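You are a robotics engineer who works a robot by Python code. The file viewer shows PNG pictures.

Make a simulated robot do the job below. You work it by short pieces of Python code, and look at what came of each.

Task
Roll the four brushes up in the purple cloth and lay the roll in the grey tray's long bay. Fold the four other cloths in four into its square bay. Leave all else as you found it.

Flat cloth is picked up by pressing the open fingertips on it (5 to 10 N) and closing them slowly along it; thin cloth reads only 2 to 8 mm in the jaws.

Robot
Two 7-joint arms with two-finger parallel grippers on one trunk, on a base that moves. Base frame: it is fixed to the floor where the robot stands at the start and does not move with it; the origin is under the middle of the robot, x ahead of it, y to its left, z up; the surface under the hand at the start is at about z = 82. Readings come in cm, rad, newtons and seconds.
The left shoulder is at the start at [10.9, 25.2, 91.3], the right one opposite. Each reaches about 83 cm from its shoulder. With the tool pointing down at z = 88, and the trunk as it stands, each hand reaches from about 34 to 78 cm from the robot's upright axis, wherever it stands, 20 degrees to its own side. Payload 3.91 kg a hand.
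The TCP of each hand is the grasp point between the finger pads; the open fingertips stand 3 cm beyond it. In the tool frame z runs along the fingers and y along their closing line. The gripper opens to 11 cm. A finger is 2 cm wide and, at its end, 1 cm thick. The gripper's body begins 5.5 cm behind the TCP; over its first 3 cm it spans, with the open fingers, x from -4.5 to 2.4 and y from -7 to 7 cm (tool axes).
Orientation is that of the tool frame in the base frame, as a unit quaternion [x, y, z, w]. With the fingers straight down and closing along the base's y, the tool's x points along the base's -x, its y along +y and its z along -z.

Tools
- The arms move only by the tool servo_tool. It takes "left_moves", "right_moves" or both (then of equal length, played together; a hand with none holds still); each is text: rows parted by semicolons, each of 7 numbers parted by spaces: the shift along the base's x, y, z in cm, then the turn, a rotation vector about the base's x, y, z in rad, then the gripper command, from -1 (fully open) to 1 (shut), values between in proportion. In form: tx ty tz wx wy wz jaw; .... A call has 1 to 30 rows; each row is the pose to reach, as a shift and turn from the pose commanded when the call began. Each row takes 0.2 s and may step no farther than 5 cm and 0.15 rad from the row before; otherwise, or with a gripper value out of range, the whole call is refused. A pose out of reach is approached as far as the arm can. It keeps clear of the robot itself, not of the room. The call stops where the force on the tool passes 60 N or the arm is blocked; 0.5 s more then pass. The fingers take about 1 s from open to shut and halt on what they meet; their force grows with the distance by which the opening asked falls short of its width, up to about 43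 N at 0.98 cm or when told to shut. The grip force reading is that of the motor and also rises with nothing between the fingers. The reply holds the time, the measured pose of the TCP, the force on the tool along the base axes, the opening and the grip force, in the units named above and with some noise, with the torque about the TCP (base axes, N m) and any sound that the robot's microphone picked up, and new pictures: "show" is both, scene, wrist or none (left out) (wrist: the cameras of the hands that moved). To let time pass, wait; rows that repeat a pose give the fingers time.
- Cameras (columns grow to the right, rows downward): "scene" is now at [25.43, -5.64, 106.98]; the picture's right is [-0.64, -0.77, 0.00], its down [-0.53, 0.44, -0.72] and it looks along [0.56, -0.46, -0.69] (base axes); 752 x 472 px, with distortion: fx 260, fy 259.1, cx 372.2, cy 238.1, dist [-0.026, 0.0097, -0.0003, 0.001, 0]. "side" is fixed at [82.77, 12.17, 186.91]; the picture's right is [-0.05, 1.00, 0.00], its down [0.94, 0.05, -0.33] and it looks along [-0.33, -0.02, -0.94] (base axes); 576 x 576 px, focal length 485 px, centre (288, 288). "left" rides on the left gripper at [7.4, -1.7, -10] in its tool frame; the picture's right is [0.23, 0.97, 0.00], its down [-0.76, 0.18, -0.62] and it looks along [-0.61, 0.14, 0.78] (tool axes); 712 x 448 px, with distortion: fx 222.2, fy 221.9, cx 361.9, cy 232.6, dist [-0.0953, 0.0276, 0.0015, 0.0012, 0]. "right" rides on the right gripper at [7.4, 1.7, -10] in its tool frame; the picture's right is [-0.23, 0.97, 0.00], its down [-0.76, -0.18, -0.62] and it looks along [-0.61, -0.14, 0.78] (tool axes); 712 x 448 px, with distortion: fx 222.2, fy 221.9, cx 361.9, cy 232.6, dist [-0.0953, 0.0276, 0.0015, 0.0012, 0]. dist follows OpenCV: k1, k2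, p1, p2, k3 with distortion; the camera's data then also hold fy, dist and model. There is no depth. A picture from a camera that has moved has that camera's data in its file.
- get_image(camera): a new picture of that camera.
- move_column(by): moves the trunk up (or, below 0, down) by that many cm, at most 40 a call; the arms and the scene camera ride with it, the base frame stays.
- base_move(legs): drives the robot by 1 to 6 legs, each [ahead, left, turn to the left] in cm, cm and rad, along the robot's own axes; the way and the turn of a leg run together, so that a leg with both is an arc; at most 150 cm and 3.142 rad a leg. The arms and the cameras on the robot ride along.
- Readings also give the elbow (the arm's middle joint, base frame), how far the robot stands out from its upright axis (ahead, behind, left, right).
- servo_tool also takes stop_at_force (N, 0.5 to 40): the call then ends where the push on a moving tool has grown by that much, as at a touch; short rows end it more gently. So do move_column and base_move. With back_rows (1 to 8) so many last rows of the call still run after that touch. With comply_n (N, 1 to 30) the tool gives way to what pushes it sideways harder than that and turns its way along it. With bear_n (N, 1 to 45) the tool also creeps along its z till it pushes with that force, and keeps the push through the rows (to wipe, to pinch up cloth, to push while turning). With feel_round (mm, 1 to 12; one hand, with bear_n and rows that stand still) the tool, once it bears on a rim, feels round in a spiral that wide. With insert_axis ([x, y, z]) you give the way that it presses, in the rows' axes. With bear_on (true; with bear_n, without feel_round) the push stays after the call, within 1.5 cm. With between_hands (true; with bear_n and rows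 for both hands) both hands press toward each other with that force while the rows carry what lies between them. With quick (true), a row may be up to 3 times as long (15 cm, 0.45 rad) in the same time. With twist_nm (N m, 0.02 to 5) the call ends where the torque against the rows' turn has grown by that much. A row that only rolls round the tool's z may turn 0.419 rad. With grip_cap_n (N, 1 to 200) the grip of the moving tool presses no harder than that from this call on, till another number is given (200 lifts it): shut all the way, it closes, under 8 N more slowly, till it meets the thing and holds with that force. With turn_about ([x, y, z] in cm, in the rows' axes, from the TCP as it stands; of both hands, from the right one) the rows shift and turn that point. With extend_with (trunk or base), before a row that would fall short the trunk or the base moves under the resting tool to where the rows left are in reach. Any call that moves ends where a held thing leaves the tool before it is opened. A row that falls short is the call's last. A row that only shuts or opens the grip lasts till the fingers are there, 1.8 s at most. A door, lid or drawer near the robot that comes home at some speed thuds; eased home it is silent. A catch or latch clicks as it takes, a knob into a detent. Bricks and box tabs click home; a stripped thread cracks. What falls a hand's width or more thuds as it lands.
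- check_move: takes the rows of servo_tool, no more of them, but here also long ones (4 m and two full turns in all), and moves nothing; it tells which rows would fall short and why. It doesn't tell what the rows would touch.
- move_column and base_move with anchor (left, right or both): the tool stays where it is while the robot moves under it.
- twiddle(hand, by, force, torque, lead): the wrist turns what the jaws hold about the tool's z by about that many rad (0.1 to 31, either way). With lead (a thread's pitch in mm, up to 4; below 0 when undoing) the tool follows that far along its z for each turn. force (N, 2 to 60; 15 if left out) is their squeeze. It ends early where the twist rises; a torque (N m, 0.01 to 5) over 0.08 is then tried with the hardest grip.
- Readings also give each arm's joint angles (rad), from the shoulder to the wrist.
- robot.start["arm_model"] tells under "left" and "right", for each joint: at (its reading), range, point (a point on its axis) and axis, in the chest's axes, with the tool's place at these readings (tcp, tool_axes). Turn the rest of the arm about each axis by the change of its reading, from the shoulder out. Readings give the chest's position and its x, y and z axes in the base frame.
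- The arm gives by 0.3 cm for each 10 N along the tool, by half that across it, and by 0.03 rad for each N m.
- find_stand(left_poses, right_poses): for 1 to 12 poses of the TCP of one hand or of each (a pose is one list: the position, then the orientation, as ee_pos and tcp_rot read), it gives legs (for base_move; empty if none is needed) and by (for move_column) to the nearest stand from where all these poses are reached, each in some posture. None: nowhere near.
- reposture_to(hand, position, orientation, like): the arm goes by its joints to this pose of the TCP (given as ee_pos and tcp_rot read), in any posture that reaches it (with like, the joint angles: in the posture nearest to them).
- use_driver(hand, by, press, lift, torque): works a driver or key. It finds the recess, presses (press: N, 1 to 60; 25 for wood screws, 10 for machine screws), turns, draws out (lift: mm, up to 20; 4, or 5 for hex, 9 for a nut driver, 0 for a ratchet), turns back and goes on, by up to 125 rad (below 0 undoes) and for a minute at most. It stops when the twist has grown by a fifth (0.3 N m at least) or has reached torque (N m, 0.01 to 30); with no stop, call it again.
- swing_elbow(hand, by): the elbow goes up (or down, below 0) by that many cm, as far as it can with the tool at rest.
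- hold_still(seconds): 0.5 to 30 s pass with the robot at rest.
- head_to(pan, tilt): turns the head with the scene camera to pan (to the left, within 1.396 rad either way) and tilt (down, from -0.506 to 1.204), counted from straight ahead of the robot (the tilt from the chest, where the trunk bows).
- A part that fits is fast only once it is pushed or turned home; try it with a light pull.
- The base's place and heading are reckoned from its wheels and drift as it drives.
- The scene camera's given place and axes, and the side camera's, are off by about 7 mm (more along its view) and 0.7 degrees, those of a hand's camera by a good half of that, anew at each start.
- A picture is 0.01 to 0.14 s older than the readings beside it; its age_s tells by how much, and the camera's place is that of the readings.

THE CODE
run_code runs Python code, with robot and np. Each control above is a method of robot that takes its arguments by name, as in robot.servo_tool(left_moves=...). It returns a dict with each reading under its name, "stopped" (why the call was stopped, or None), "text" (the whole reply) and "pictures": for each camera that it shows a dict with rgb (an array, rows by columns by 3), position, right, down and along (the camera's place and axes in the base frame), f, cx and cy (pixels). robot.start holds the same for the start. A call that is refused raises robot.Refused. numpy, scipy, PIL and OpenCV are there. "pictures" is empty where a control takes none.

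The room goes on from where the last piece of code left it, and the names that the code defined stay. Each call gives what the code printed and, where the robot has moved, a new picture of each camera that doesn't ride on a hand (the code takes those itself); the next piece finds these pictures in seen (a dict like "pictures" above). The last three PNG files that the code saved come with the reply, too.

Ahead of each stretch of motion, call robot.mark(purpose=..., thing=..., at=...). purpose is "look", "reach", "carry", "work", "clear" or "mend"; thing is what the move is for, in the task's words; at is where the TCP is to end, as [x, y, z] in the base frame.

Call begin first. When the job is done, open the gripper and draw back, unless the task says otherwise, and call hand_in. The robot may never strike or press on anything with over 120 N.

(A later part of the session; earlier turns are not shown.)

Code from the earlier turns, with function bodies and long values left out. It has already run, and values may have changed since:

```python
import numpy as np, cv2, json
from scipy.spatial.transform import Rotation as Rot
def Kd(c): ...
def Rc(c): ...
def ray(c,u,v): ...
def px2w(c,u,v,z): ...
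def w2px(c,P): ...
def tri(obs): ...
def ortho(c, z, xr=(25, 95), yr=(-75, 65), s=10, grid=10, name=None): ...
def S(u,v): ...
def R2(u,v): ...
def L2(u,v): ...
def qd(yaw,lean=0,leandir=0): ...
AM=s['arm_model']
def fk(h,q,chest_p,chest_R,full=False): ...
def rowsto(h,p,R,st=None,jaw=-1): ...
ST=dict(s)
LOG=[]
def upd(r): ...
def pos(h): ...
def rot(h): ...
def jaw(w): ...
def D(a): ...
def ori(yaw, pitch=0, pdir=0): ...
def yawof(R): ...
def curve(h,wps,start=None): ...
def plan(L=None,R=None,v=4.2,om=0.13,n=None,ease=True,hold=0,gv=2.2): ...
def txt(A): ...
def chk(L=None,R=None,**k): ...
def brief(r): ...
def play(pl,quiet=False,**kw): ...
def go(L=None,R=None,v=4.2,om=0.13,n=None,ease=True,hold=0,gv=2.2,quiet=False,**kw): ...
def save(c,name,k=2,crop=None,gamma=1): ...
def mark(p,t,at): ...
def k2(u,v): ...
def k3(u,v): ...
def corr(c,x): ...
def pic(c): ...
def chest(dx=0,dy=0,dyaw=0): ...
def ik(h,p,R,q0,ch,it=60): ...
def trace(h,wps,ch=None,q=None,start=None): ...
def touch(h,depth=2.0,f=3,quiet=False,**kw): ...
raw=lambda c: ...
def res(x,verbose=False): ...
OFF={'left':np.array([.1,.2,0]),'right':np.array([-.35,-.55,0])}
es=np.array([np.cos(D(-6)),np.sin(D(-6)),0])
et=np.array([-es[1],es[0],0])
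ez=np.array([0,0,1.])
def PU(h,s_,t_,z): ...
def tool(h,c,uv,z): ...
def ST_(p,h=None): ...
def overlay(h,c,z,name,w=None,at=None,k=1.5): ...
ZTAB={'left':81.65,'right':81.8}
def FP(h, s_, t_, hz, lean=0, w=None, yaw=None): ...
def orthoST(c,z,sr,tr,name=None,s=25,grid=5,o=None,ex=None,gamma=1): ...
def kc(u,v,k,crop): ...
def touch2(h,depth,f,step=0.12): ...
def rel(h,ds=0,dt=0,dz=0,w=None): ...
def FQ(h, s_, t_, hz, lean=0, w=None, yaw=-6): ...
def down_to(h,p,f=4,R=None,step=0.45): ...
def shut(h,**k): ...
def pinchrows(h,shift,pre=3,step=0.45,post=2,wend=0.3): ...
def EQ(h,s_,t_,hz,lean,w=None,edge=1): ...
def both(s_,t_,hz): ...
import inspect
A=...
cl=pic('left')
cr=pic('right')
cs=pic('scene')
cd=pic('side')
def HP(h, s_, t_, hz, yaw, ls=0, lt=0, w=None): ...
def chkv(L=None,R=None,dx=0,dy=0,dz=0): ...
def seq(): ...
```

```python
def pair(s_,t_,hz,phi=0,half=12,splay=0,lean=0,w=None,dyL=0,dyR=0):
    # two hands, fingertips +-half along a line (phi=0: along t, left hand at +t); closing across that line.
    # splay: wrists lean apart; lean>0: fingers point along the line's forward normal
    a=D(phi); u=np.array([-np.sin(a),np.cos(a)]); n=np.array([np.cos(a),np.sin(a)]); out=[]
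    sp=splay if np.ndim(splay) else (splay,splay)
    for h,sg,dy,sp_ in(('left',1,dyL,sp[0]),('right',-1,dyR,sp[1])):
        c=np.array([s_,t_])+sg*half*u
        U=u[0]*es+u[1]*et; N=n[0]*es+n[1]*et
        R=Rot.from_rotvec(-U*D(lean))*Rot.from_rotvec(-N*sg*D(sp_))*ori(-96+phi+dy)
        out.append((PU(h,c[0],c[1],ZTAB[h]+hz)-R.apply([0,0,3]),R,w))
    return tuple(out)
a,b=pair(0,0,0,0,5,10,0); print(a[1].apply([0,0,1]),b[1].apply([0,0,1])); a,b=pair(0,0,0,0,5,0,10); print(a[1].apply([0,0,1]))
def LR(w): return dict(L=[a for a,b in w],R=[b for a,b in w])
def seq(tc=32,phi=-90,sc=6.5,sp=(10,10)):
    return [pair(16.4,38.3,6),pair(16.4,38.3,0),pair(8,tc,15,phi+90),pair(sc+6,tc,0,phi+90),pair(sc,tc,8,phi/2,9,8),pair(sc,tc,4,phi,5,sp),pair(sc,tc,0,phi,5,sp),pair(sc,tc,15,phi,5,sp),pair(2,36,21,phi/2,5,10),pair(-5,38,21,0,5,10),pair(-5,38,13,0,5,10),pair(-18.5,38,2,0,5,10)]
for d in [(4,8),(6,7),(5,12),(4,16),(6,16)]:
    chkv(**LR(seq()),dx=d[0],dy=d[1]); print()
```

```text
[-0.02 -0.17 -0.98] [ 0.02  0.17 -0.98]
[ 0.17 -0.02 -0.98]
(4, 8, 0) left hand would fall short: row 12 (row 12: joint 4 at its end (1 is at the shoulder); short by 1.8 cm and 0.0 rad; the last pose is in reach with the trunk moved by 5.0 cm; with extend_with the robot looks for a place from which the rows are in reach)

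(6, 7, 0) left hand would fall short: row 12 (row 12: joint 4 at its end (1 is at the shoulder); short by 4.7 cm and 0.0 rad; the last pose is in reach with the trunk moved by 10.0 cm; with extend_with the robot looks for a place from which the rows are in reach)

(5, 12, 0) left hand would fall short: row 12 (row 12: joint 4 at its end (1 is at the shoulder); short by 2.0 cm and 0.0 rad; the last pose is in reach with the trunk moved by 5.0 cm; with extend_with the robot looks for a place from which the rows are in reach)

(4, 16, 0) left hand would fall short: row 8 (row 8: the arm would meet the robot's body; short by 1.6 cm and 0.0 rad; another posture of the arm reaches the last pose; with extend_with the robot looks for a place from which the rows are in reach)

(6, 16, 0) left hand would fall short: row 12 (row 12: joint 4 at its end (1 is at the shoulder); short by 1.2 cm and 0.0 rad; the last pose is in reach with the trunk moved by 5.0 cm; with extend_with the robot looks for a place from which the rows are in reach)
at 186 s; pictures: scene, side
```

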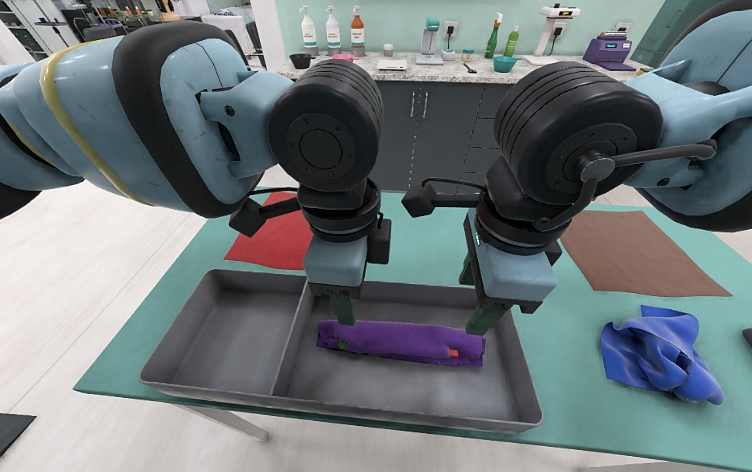

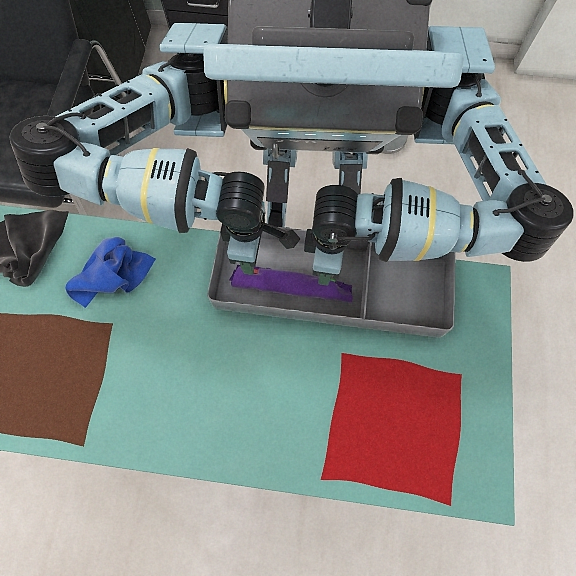

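```python
def seq(tc=32,phi=-90,sc=6.5,sp=(10,10)):
    return [pair(16.4,38.3,6),pair(16.4,38.3,0),pair(1,tc,15,phi+90),pair(sc+7,tc,0,phi+90,lean=-15),pair(sc,tc,8,phi/2,9,8),pair(sc,tc,4,phi,5,sp),pair(sc,tc,0,phi,5,sp),pair(sc,tc,15,phi*.8,5,sp),pair(0,36,21,phi*.3,5,10),pair(-19,38,21,0,5,10,-15),pair(-20,38,13,0,5,10,-15),pair(-13,38,7,0,5,10,-10),pair(-7,38,1,0,5,10,-5)]
def seqb(tc=32,phi=-90,sc=6.5,sp=(10,10)):
    return [pair(16.4,38.3,6),pair(16.4,38.3,0),pair(16,tc,15,phi+90,lean=10),pair(sc-6,tc,0,phi+90,lean=30),pair(sc,tc,8,phi/2,9,8),pair(sc,tc,4,phi,5,sp),pair(sc,tc,0,phi,5,sp),pair(sc,tc,15,phi*.8,5,sp),pair(0,36,21,phi*.3,5,10),pair(-5,38,21,0,5,10),pair(-5,38,13,0,5,10),pair(-18.5,38,2,0,5,10)]
for d in [(5,9,0),(5,9,8),(6,10,8),(6,10,12),(7,10,12)]:
    chkv(**LR(seq()),dx=d[0],dy=d[1],dz=d[2]); chkv(**LR(seqb()),dx=d[0],dy=d[1],dz=d[2]); print()
for h in AM: print(h,np.array(AM[h]['range']).T)
t,Rt,pts,axs=fk('left',np.array(ST['left_joint angles']),*chest(),True); print(pts,t)
```

```text
(5, 9, 0) every row is in reach
(5, 9, 0) left hand would fall short: row 12 (row 12: joint 4 at its end (1 is at the shoulder); short by 3.1 cm and 0.0 rad; the last pose is in reach with the trunk moved by 5.0 cm; with extend_with the robot looks for a place from which the rows are in reach)

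(5, 9, 8) every row is in reach
(5, 9, 8) every row is in reach

(6, 10, 8) every row is in reach
(6, 10, 8) every row is in reach

(6, 10, 12) every row is in reach
(6, 10, 12) every row is in reach

(7, 10, 12) every row is in reach
(7, 10, 12) every row is in reach

left [[-1.15 -0.4  -2.57  0.03 -2.86 -2.01 -3.  ]
 [ 2.97  2.57  2.57  2.51  2.86  2.01  3.  ]]
right [[-1.15 -0.4  -2.57  0.03 -2.86 -2.01 -3.  ]
 [ 2.97  2.57  2.57  2.51  2.86  2.01  3.  ]]
[[ 14.1   33.24 109.58]
 [ 14.12  40.24 109.58]
 [ 23.34  43.47 111.6 ]
 [ 45.79  48.18 116.65]
 [ 48.07  38.21 117.61]
 [ 46.71  17.37 118.19]
 [ 46.69  17.33 112.7 ]] [46.66 17.24 99.19]
at 186 s; pictures: scene, side
```

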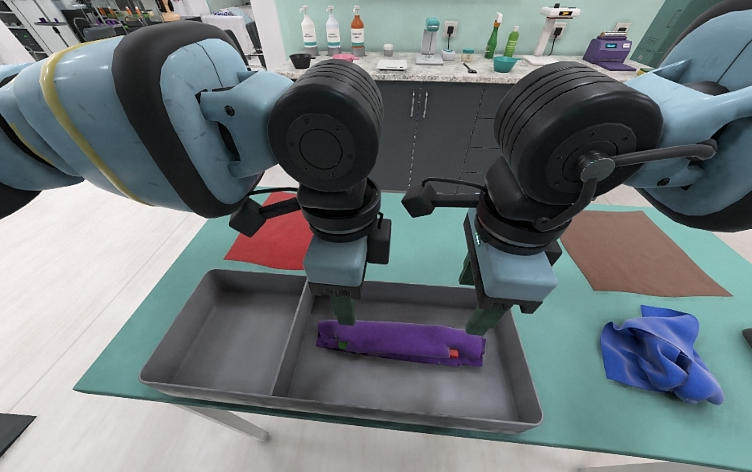

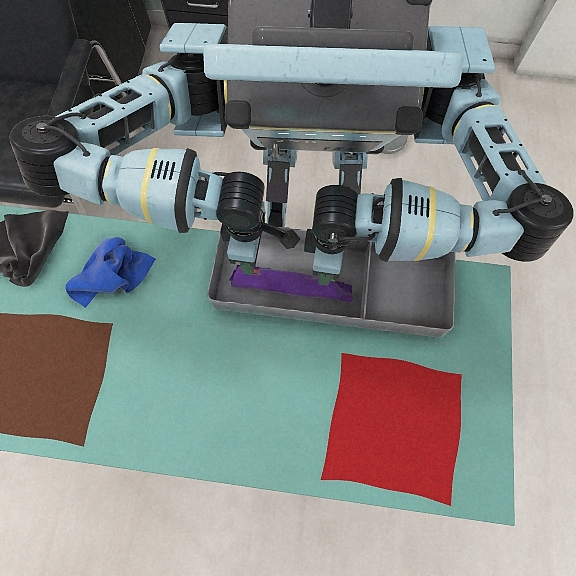

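```python
wl=HP('left',16.7,50.2,3.0,-96,w=2.8); wr=HP('right',16.0,26.5,3.0,-96,w=2.8)
mark('reach','red cloth',wl[0])
r=upd(robot.base_move(legs=[[5.5,9.5,0]])); brief(r); print(ST['robot x, y, heading'])
ml=HP('left',6,43,11,-96,w=4); mr=HP('right',6,22,11,-96,w=4)
rr=chk(L=[ml,wl],R=[mr,wr])
if 'every row' in rr['text']:
    r=go(L=[ml,wl],R=[mr,wr])
    for h,n in(('left','a.png'),('right','b.png')):
        c=pic(h); orthoST(c,81.9,(0,33),(35,60) if h=='left' else (17,42),n,s=25)
    orthoST(pic('side'),81.9,(-5,35),(15,60),'c.png',s=18)
```

```text
t=188.2 stopped=None
  L p=[52.36 27.31 99.15] yaw=-96.2 F=[ 0.1  0.1 -0.1] w=6.08 g=0.0 q=[ 2.31  0.33 -1.53  1.96  1.8  -1.59 -0.05] el=[ 51.  58. 117.]
  R p=[50.53 12.04 99.32] yaw=-96.2 F=[-0.2  0.2  0.3] w=5.81 g=0.1 q=[ 2.54  0.66 -1.75  2.21 -1.23  1.45  0.03] el=[ 46. -18. 121.]
[12.39, 24.48, 0.003]
10 rows: every row is in reach
t=190.6 stopped=None
  L p=[77.22 44.88 87.68] yaw=-95.9 F=[0.4 0.1 0. ] w=2.77 g=0.2 q=[ 2.07  0.43 -1.63  1.08  1.59 -1.5  -1.02] el=[ 51.  61. 109.]
  R p=[73.61 20.67 87.77] yaw=-96.2 F=[-0.2  0.1  0. ] w=2.81 g=0.0 q=[ 2.18  0.14 -1.84  1.09 -1.37  1.39 -0.54] el=[ 53.  -2. 112.]
  left joints allow a turn about the tool's z of: [1.92, -4.014]
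  right joints allow a turn about the tool's z of: [3.665, -2.443]
at 191 s; pictures: scene, side, a.png, b.png, c.png
```

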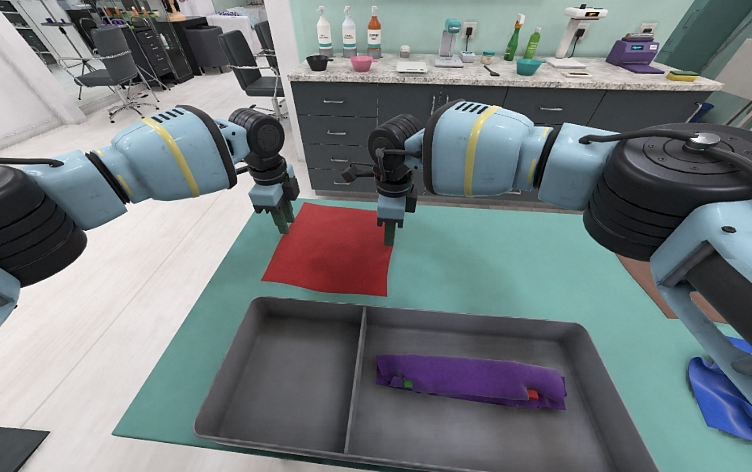

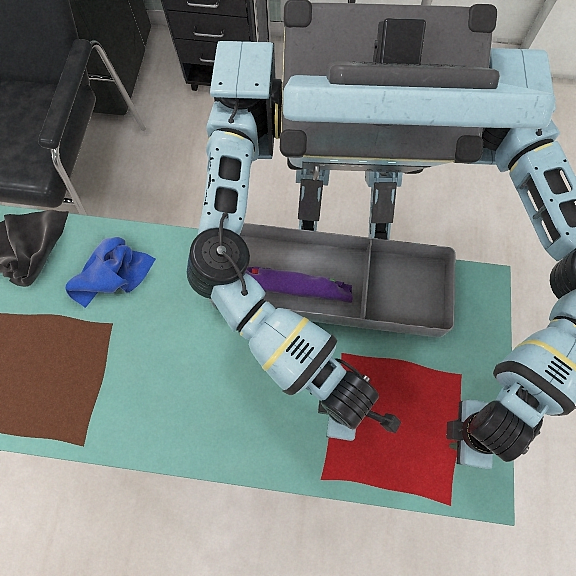

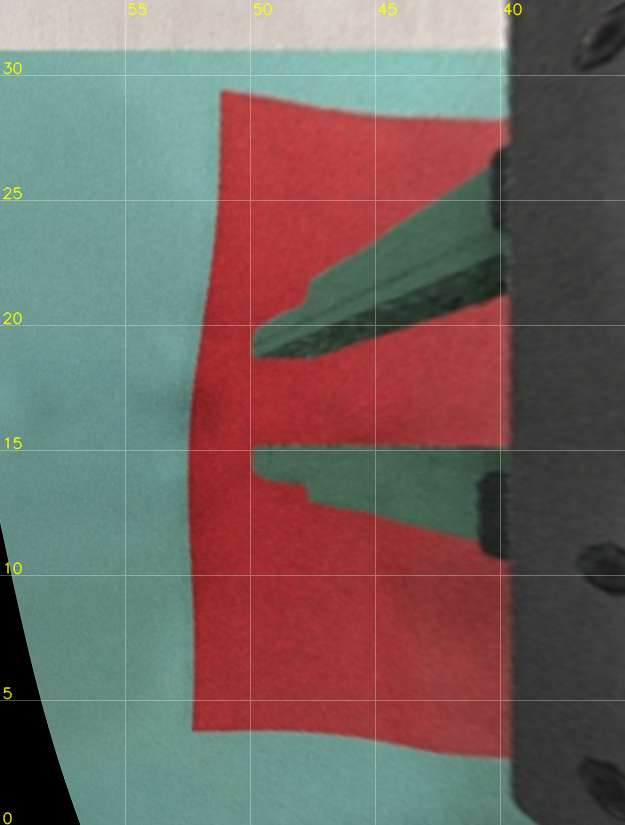

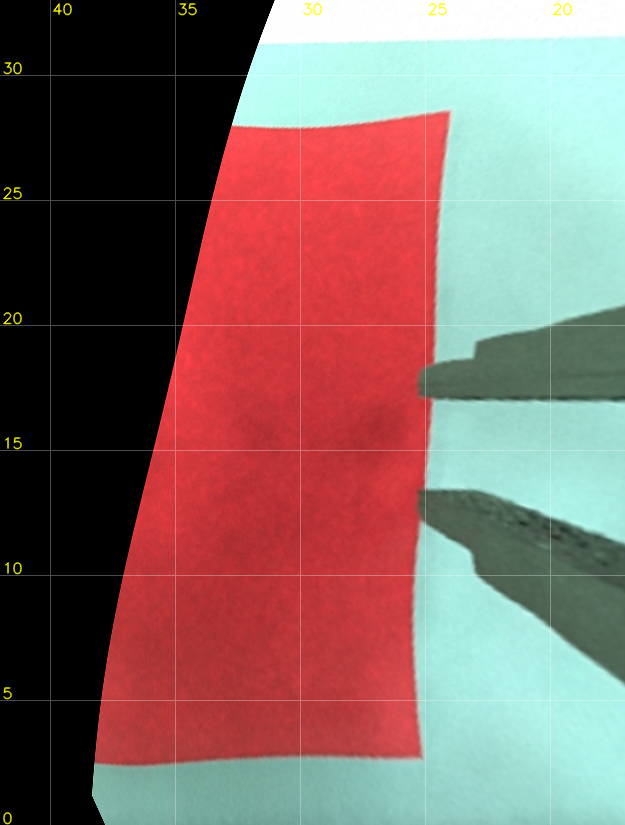

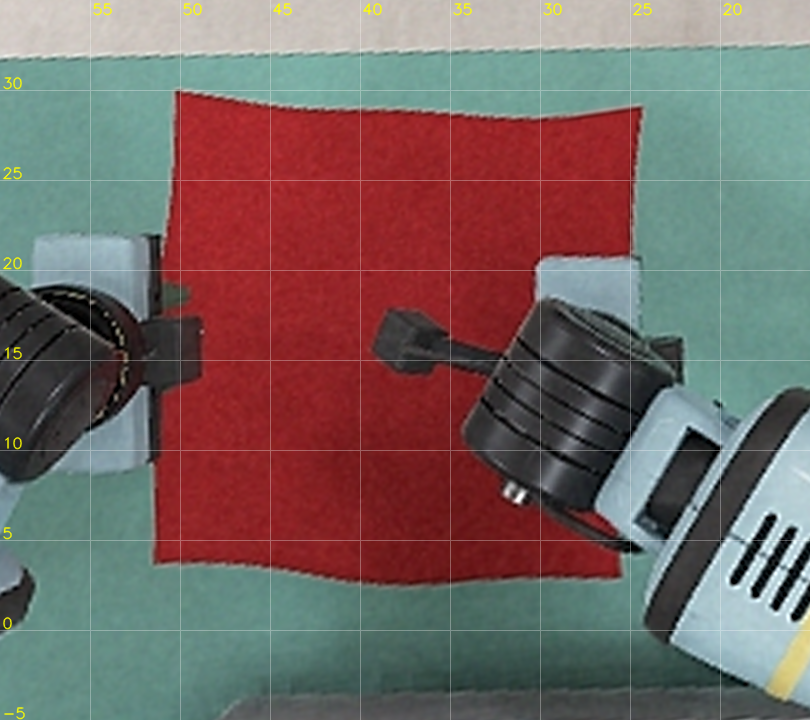

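```python
OFF['left']=-0.1*es+0.8*et; OFF['right']=-0.35*es-0.25*et
wl=HP('left',16.55,50.3,0.45,-96,w=2.8); wr=HP('right',15.95,26.5,0.45,-96,w=2.8)
mark('reach','red cloth',wl[0])
go(L=[wl],R=[wr],v=1.6,quiet=True)
mark('work','red cloth',wl[0])
r=play({h:pinchrows(h,[0,0,0]) for h in('left','right')},bear_n=7)
save(pic('left'),'a.png',k=3,crop=(200,60,520,320),gamma=.8); save(pic('right'),'b.png',k=3,crop=(200,60,520,320))
```

```text
t=199.6 stopped=None
  L p=[76.97 45.53 84.75] yaw=-96.1 F=[ 0.  -0.7  6.4] w=0.19 g=26.5 q=[ 2.02  0.44 -1.63  1.09  1.55 -1.45 -1.03] el=[ 51.  62. 107.]
  R p=[73.52 21.01 84.85] yaw=-95.7 F=[-1.7  0.7  7.6] w=0.23 g=27.1 q=[ 2.13  0.12 -1.85  1.07 -1.4   1.35 -0.55] el=[ 53.  -1. 110.]
  left_mean force: [0.28, 0.64, 6.58]
  right_mean force: [-0.72, -0.22, 6.61]
  left joints allow a turn about the tool's z of: [1.92, -4.014]
  right joints allow a turn about the tool's z of: [3.665, -2.443]
at 200 s; pictures: scene, side, a.png, b.png
```

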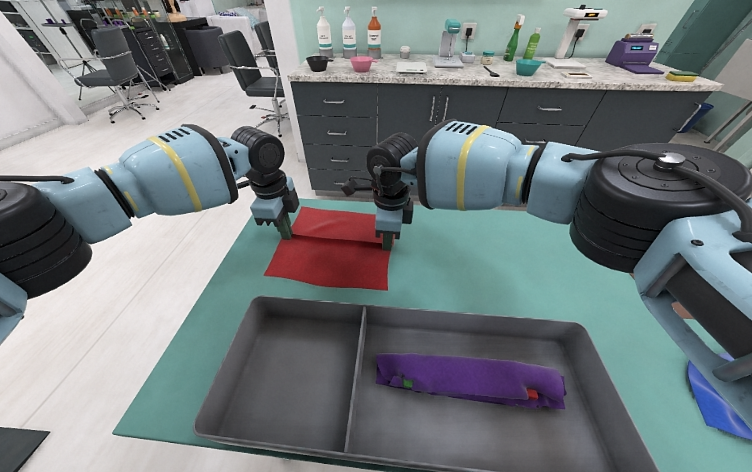

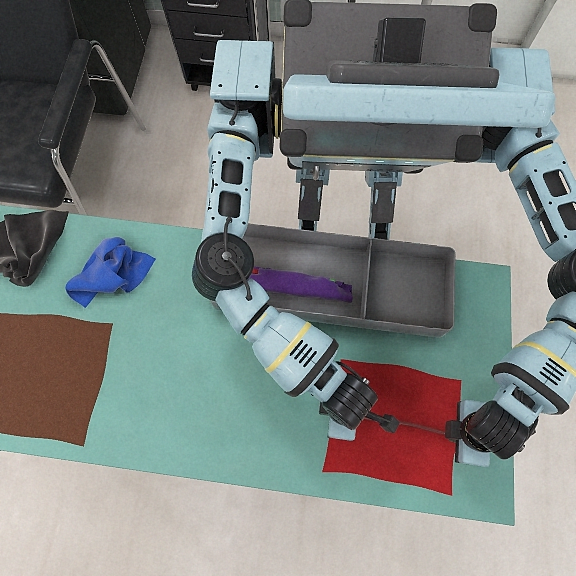

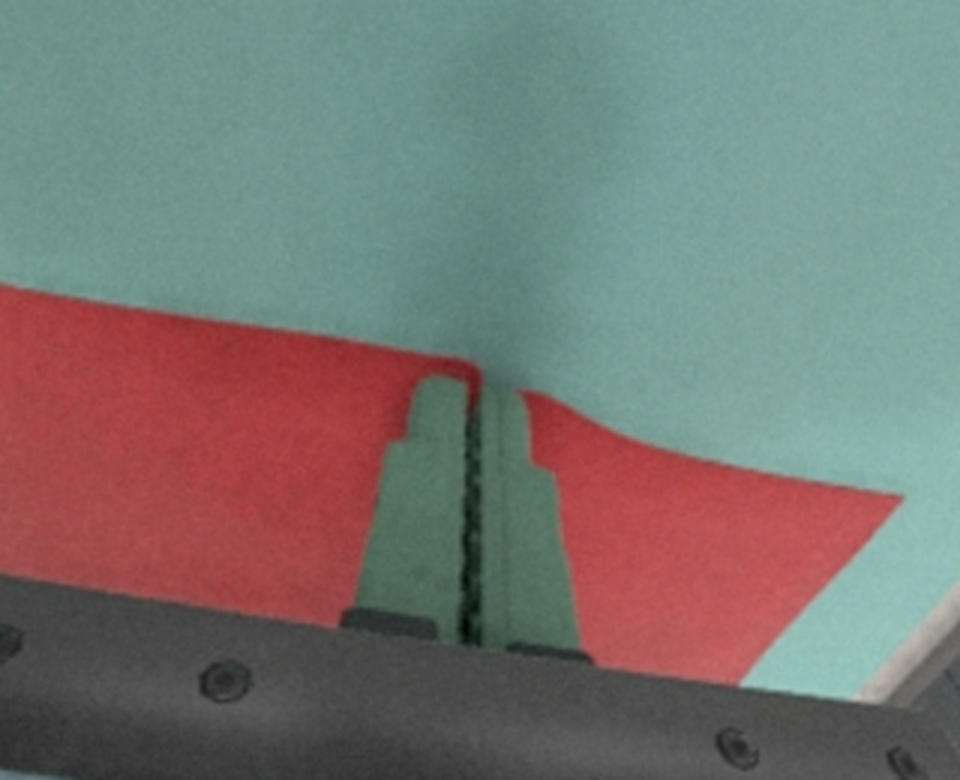

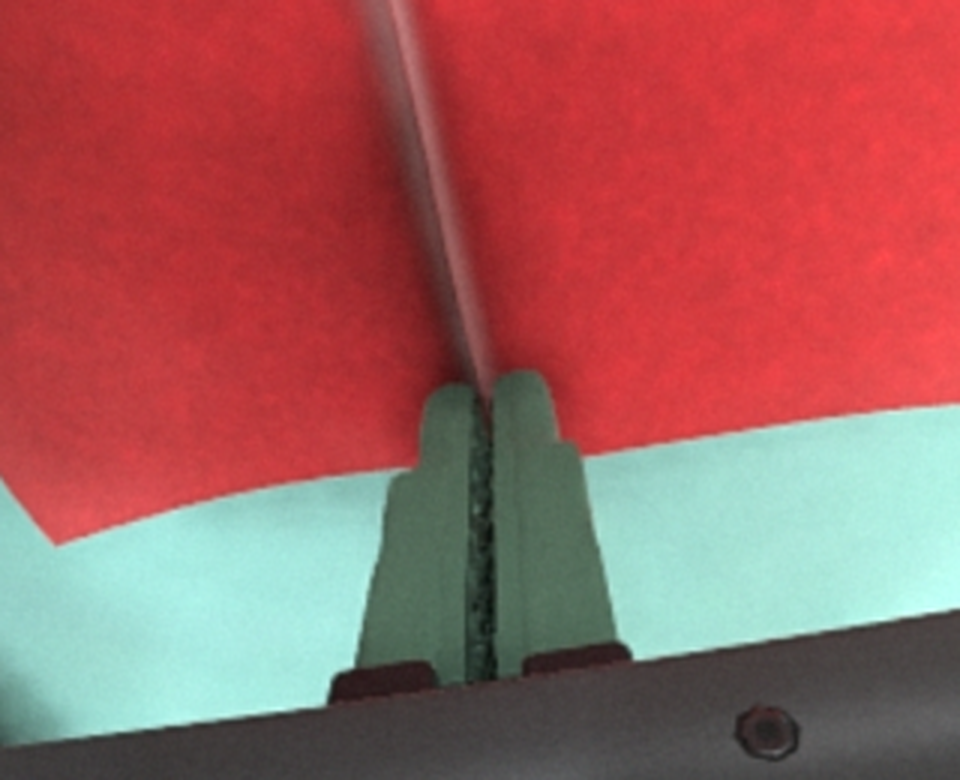

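```python
def mv(ds=0,dt=0,dz=0,lean=0,w=None,base=None):
    # both hands shifted from base poses, leaning about the fingertips (lean>0: fingers point +s)
    out=[]
    for h in('left','right'):
        p,R=base[h]; tip=p+R.apply([0,0,3]); R2=Rot.from_rotvec(-et*D(lean))*R
        out.append((tip+ds*es+dt*et+dz*ez-R2.apply([0,0,3]),R2,w))
    return tuple(out)
def here(): return {h:(pos(h).copy(),rot(h)) for h in('left','right')}
B0=here()
w=[mv(0,0,4,base=B0),mv(0.8,-0.5,14,lean=5,base=B0)]
mark('work','red cloth',w[-1][0][0])
r=go(**LR(w),v=2.6)
save(pic('left'),'a.png',k=2,gamma=.8); save(pic('right'),'b.png',k=2); save(pic('scene'),'c.png',k=4,crop=(200,110,460,310))
```

```text
t=201.5 stopped=None
  L p=[77.47 45.04 98.33] yaw=-96.2 F=[-0.1 -2.2  0. ] w=0.15 g=26.6 q=[ 2.23  0.47 -1.57  1.16  1.6  -1.61 -0.99] el=[ 50.  63. 114.]
  R p=[74.04 20.42 98.51] yaw=-95.6 F=[-0.2  2.5 -0.1] w=0.23 g=26.3 q=[ 2.35  0.17 -1.76  1.14 -1.36  1.5  -0.52] el=[ 52.  -3. 117.]
  left joints allow a turn about the tool's z of: [1.92, -4.014]
  right joints allow a turn about the tool's z of: [3.84, -2.443]
at 203 s; pictures: scene, side, a.png, b.png, c.png
```

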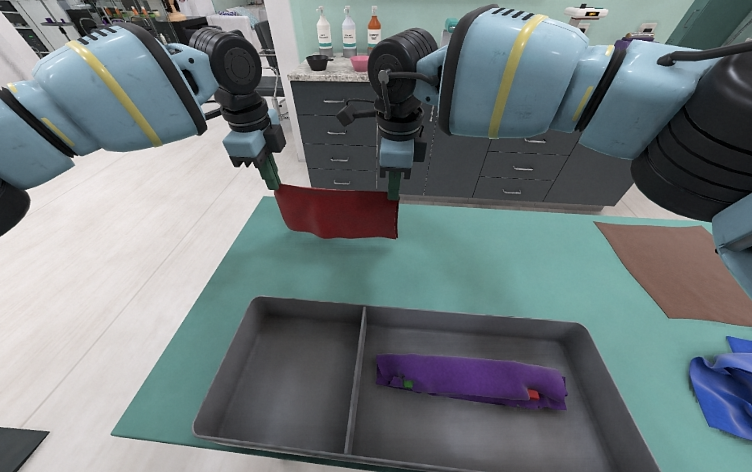

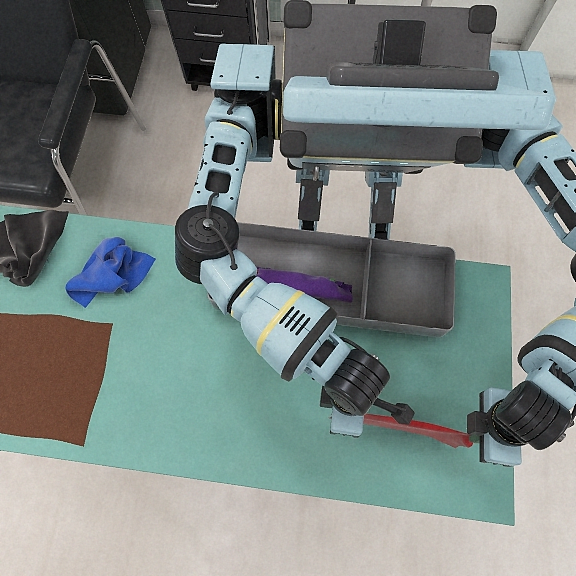

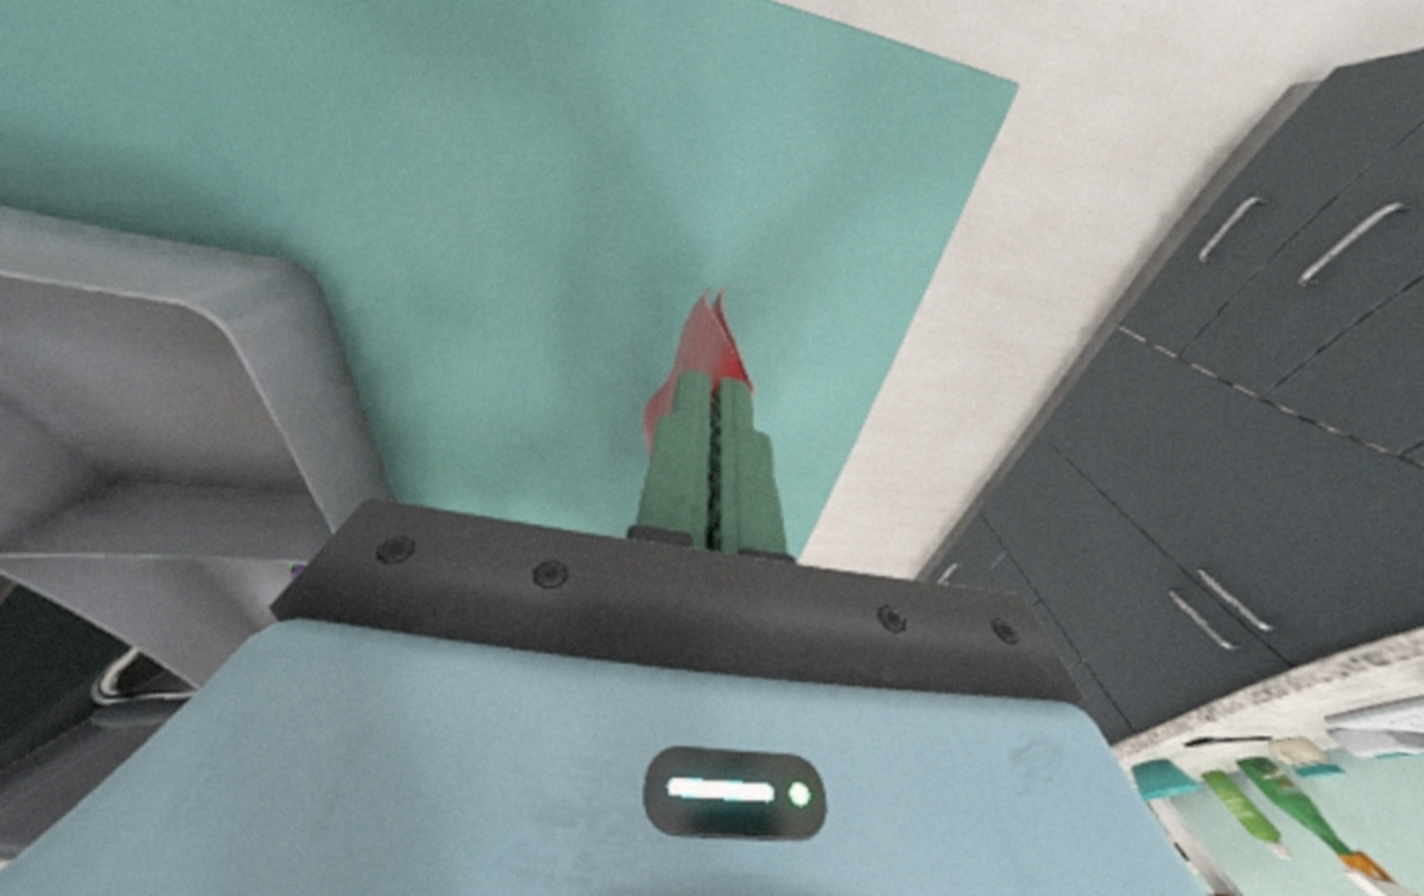

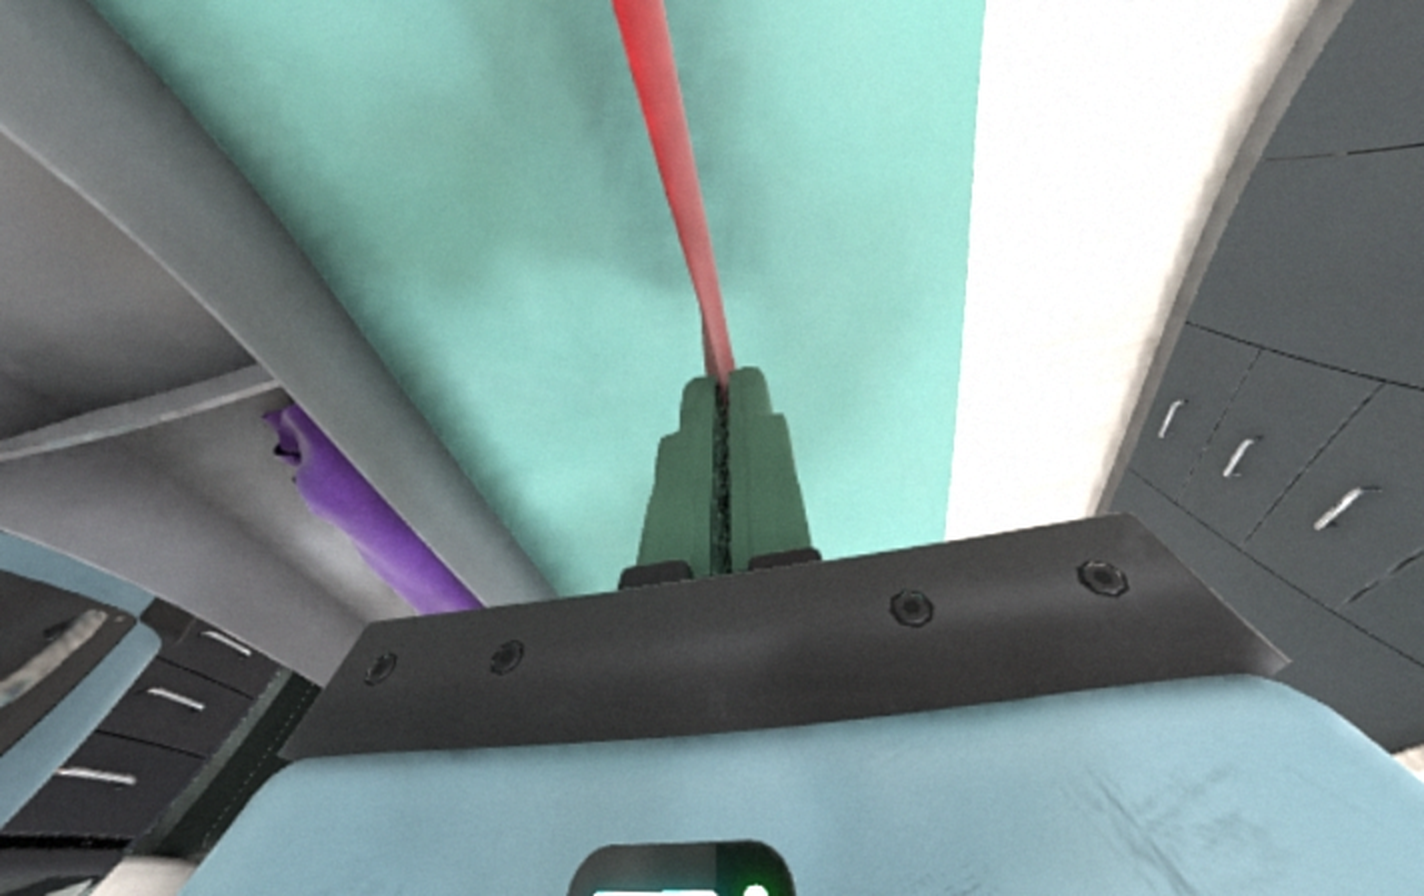

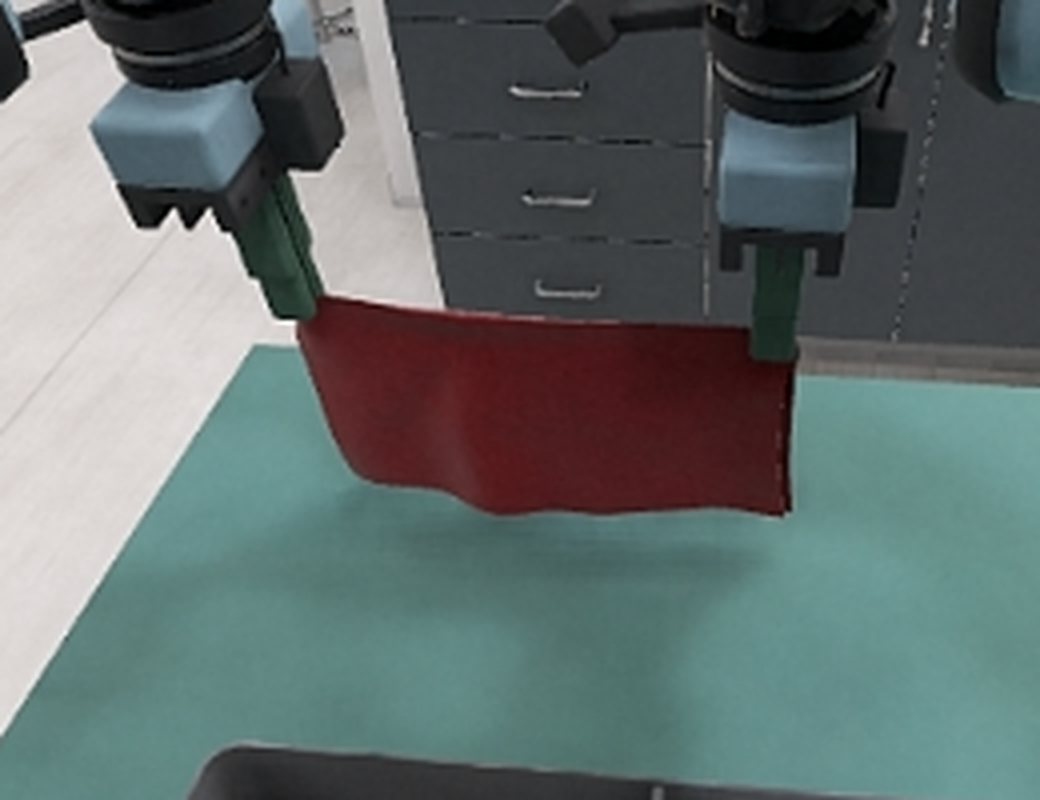

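```python
def lay(pts,half,tc,phi=0,splay=0,lean=5,w=None,sl=0):
    return [pair(s_,tc,z,phi,half,splay,lean,w) for s_,z in pts]
print([ST_(pos(h)+rot(h).apply([0,0,3]),h) for h in('left','right')])
w=lay([(16.4,11.9),(13.6,9.9),(9.2,6.0),(5.8,3.0),(3.9,1.1)],11.8,37.6,phi=-0.5)
mark('work','red cloth',w[-1][0][0])
r=go(**LR(w),v=1.8,quiet=True)
c1=pic('left'); save(c1,'a.png',k=2,gamma=.8)
mark('clear','red cloth',w[-1][0][0]+[0,0,6])
A={h:np.array([rel(h,0,0,0,1.5),rel(h,0,0,0.2,2.6),rel(h,-0.2,0,1.0,3.0),rel(h,-0.2,0,3,3.0),rel(h,0,0,5,3.0),rel(h,0,0,6,3.0)]) for h in('left','right')}
r=play(A)
save(pic('scene'),'b.png',k=4,crop=(200,160,460,320)); orthoST(pic('side'),82,(-5,25),(15,60),'c.png',s=20)
```

```text
[array([17.34, 49.79, 95.34]), array([16.75, 26.01, 95.52])]
t=207.5 stopped=None
  L p=[64.22 46.09 91.68] yaw=-96.2 F=[ 0.   0.4 -0.5] w=2.96 g=0.1 q=[ 2.15  0.79 -1.6   1.86  1.53 -1.52 -0.61] el=[ 45.  72. 111.]
  R p=[61.11 21.53 91.86] yaw=-96.6 F=[-0.1  0.   0. ] w=3.04 g=0.1 q=[ 2.35  0.31 -1.83  1.76 -1.45  1.35 -0.04] el=[ 52.  -8. 117.]
  left joints allow a turn about the tool's z of: [2.269, -3.491]
  right joints allow a turn about the tool's z of: [3.491, -2.967]
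at 208 s; pictures: scene, side, a.png, b.png, c.png
```

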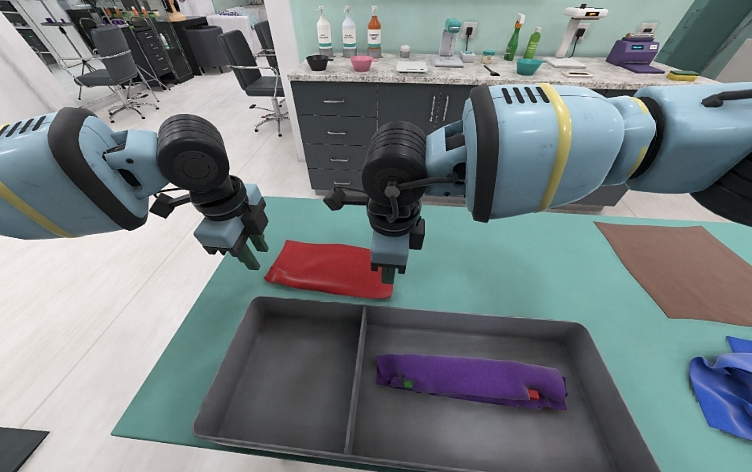

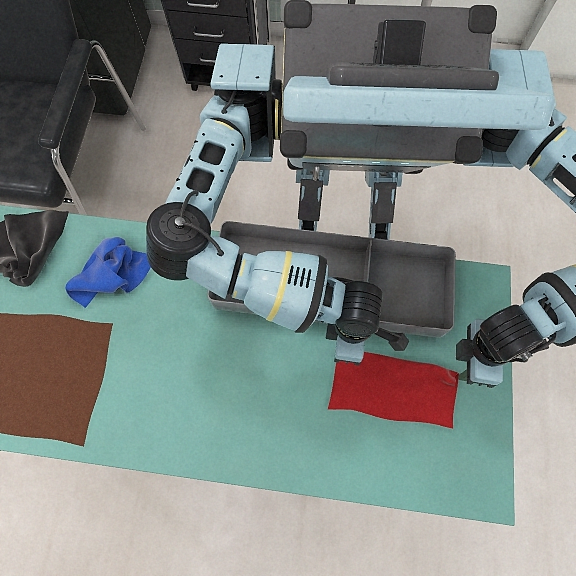

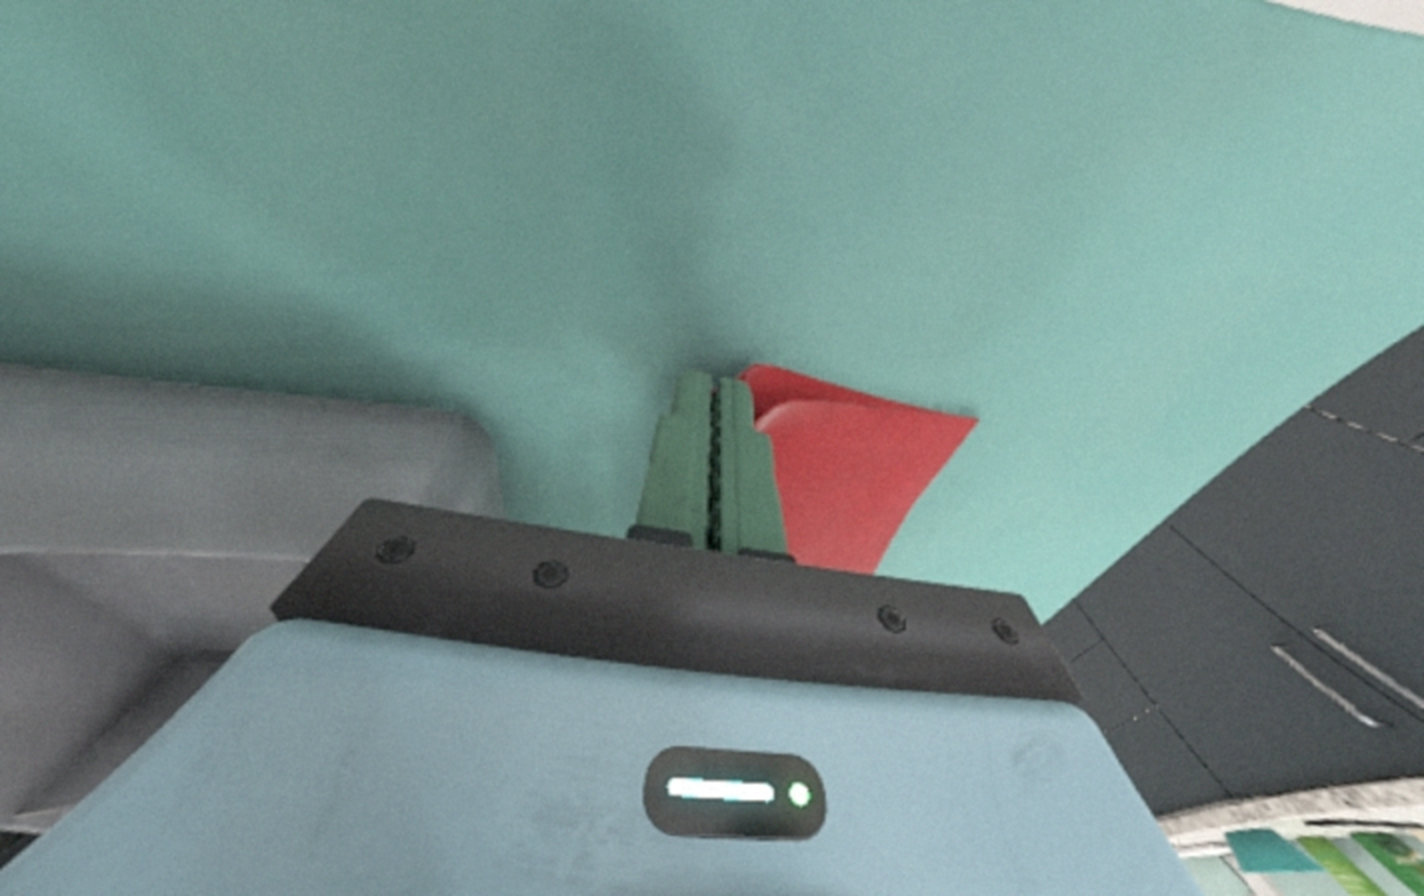

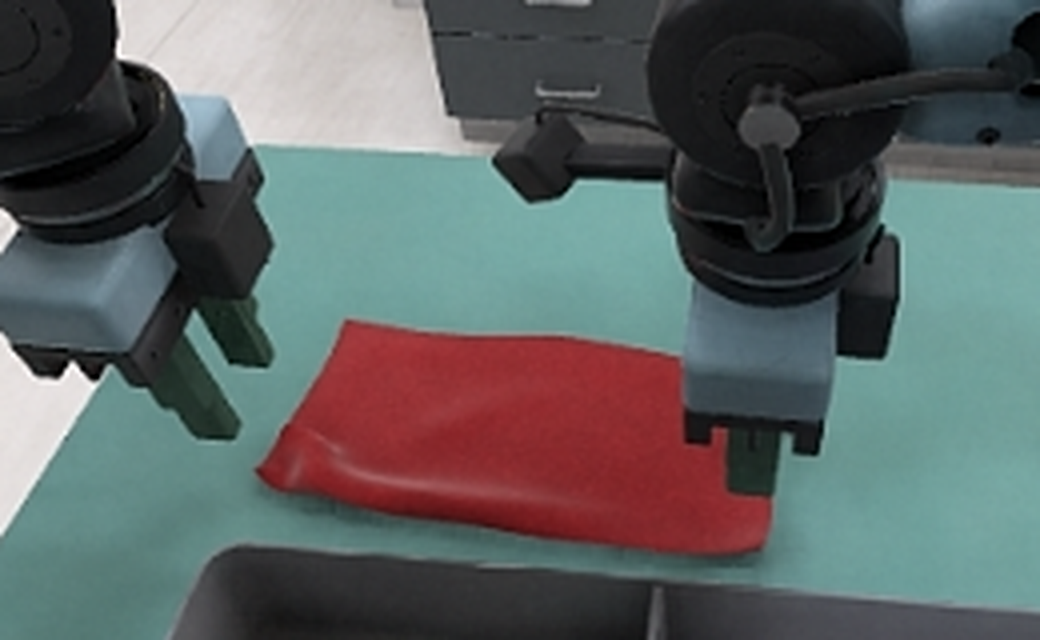

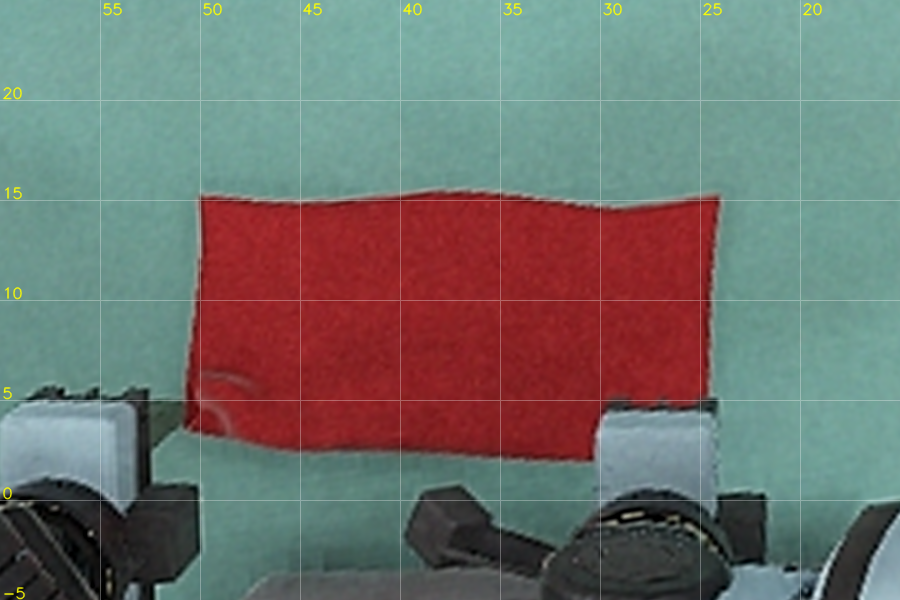

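```python
w=[pair(6.5,37.5,7,-45,8.8,7,2,3.4),pair(8.5,37.3,2.5,-90,4.75,(12,9),0,3.4)]
rr=chk(**LR(w))
r2=chkv(**LR(w+[pair(8.5,37.3,0,-90,4.75,(12,9),0,3.4),pair(8.5,37.3,14,-80,4.75,(11,10)),pair(0,38,21,-25,4.75,10.5),pair(-18,38,21,0,4.75,10.5,-15),pair(-20,38,13,0,4.75,10.5,-15),pair(-7,38,1,0,4.75,10.5,-3)]))
if 'every row' in rr['text'] and 'every row' in r2['text']:
    mark('reach','red cloth',w[-1][0][0])
    r=go(**LR(w))
    for h,n in(('left','a.png'),('right','b.png')):
        c=pic(h); orthoST(c,82.0,(-3,20),(20,55),n,s=30,gamma=.8)
```

```text
14 rows: every row is in reach
(0, 0, 0) every row is in reach
t=210.8 stopped=None
  L p=[72.93 32.87 87.04] yaw=173.5 F=[ 0.5 -0.1  0.1] w=3.27 g=0.0 q=[ 2.03  0.14 -1.58  0.93  1.67 -1.68 -2.47] el=[ 53.  52. 107.]
  R p=[62.17 33.09 87.26] yaw=173.9 F=[-0.5 -0.1  0.3] w=3.34 g=0.1 q=[ 2.28 -0.05 -1.9   1.45 -1.5   1.27  1.59] el=[ 53.   5. 115.]
  left joints allow a turn about the tool's z of: [0.524, -5.411]
  right joints allow a turn about the tool's z of: [1.396, -4.538]
at 211 s; pictures: scene, side, a.png, b.png
```

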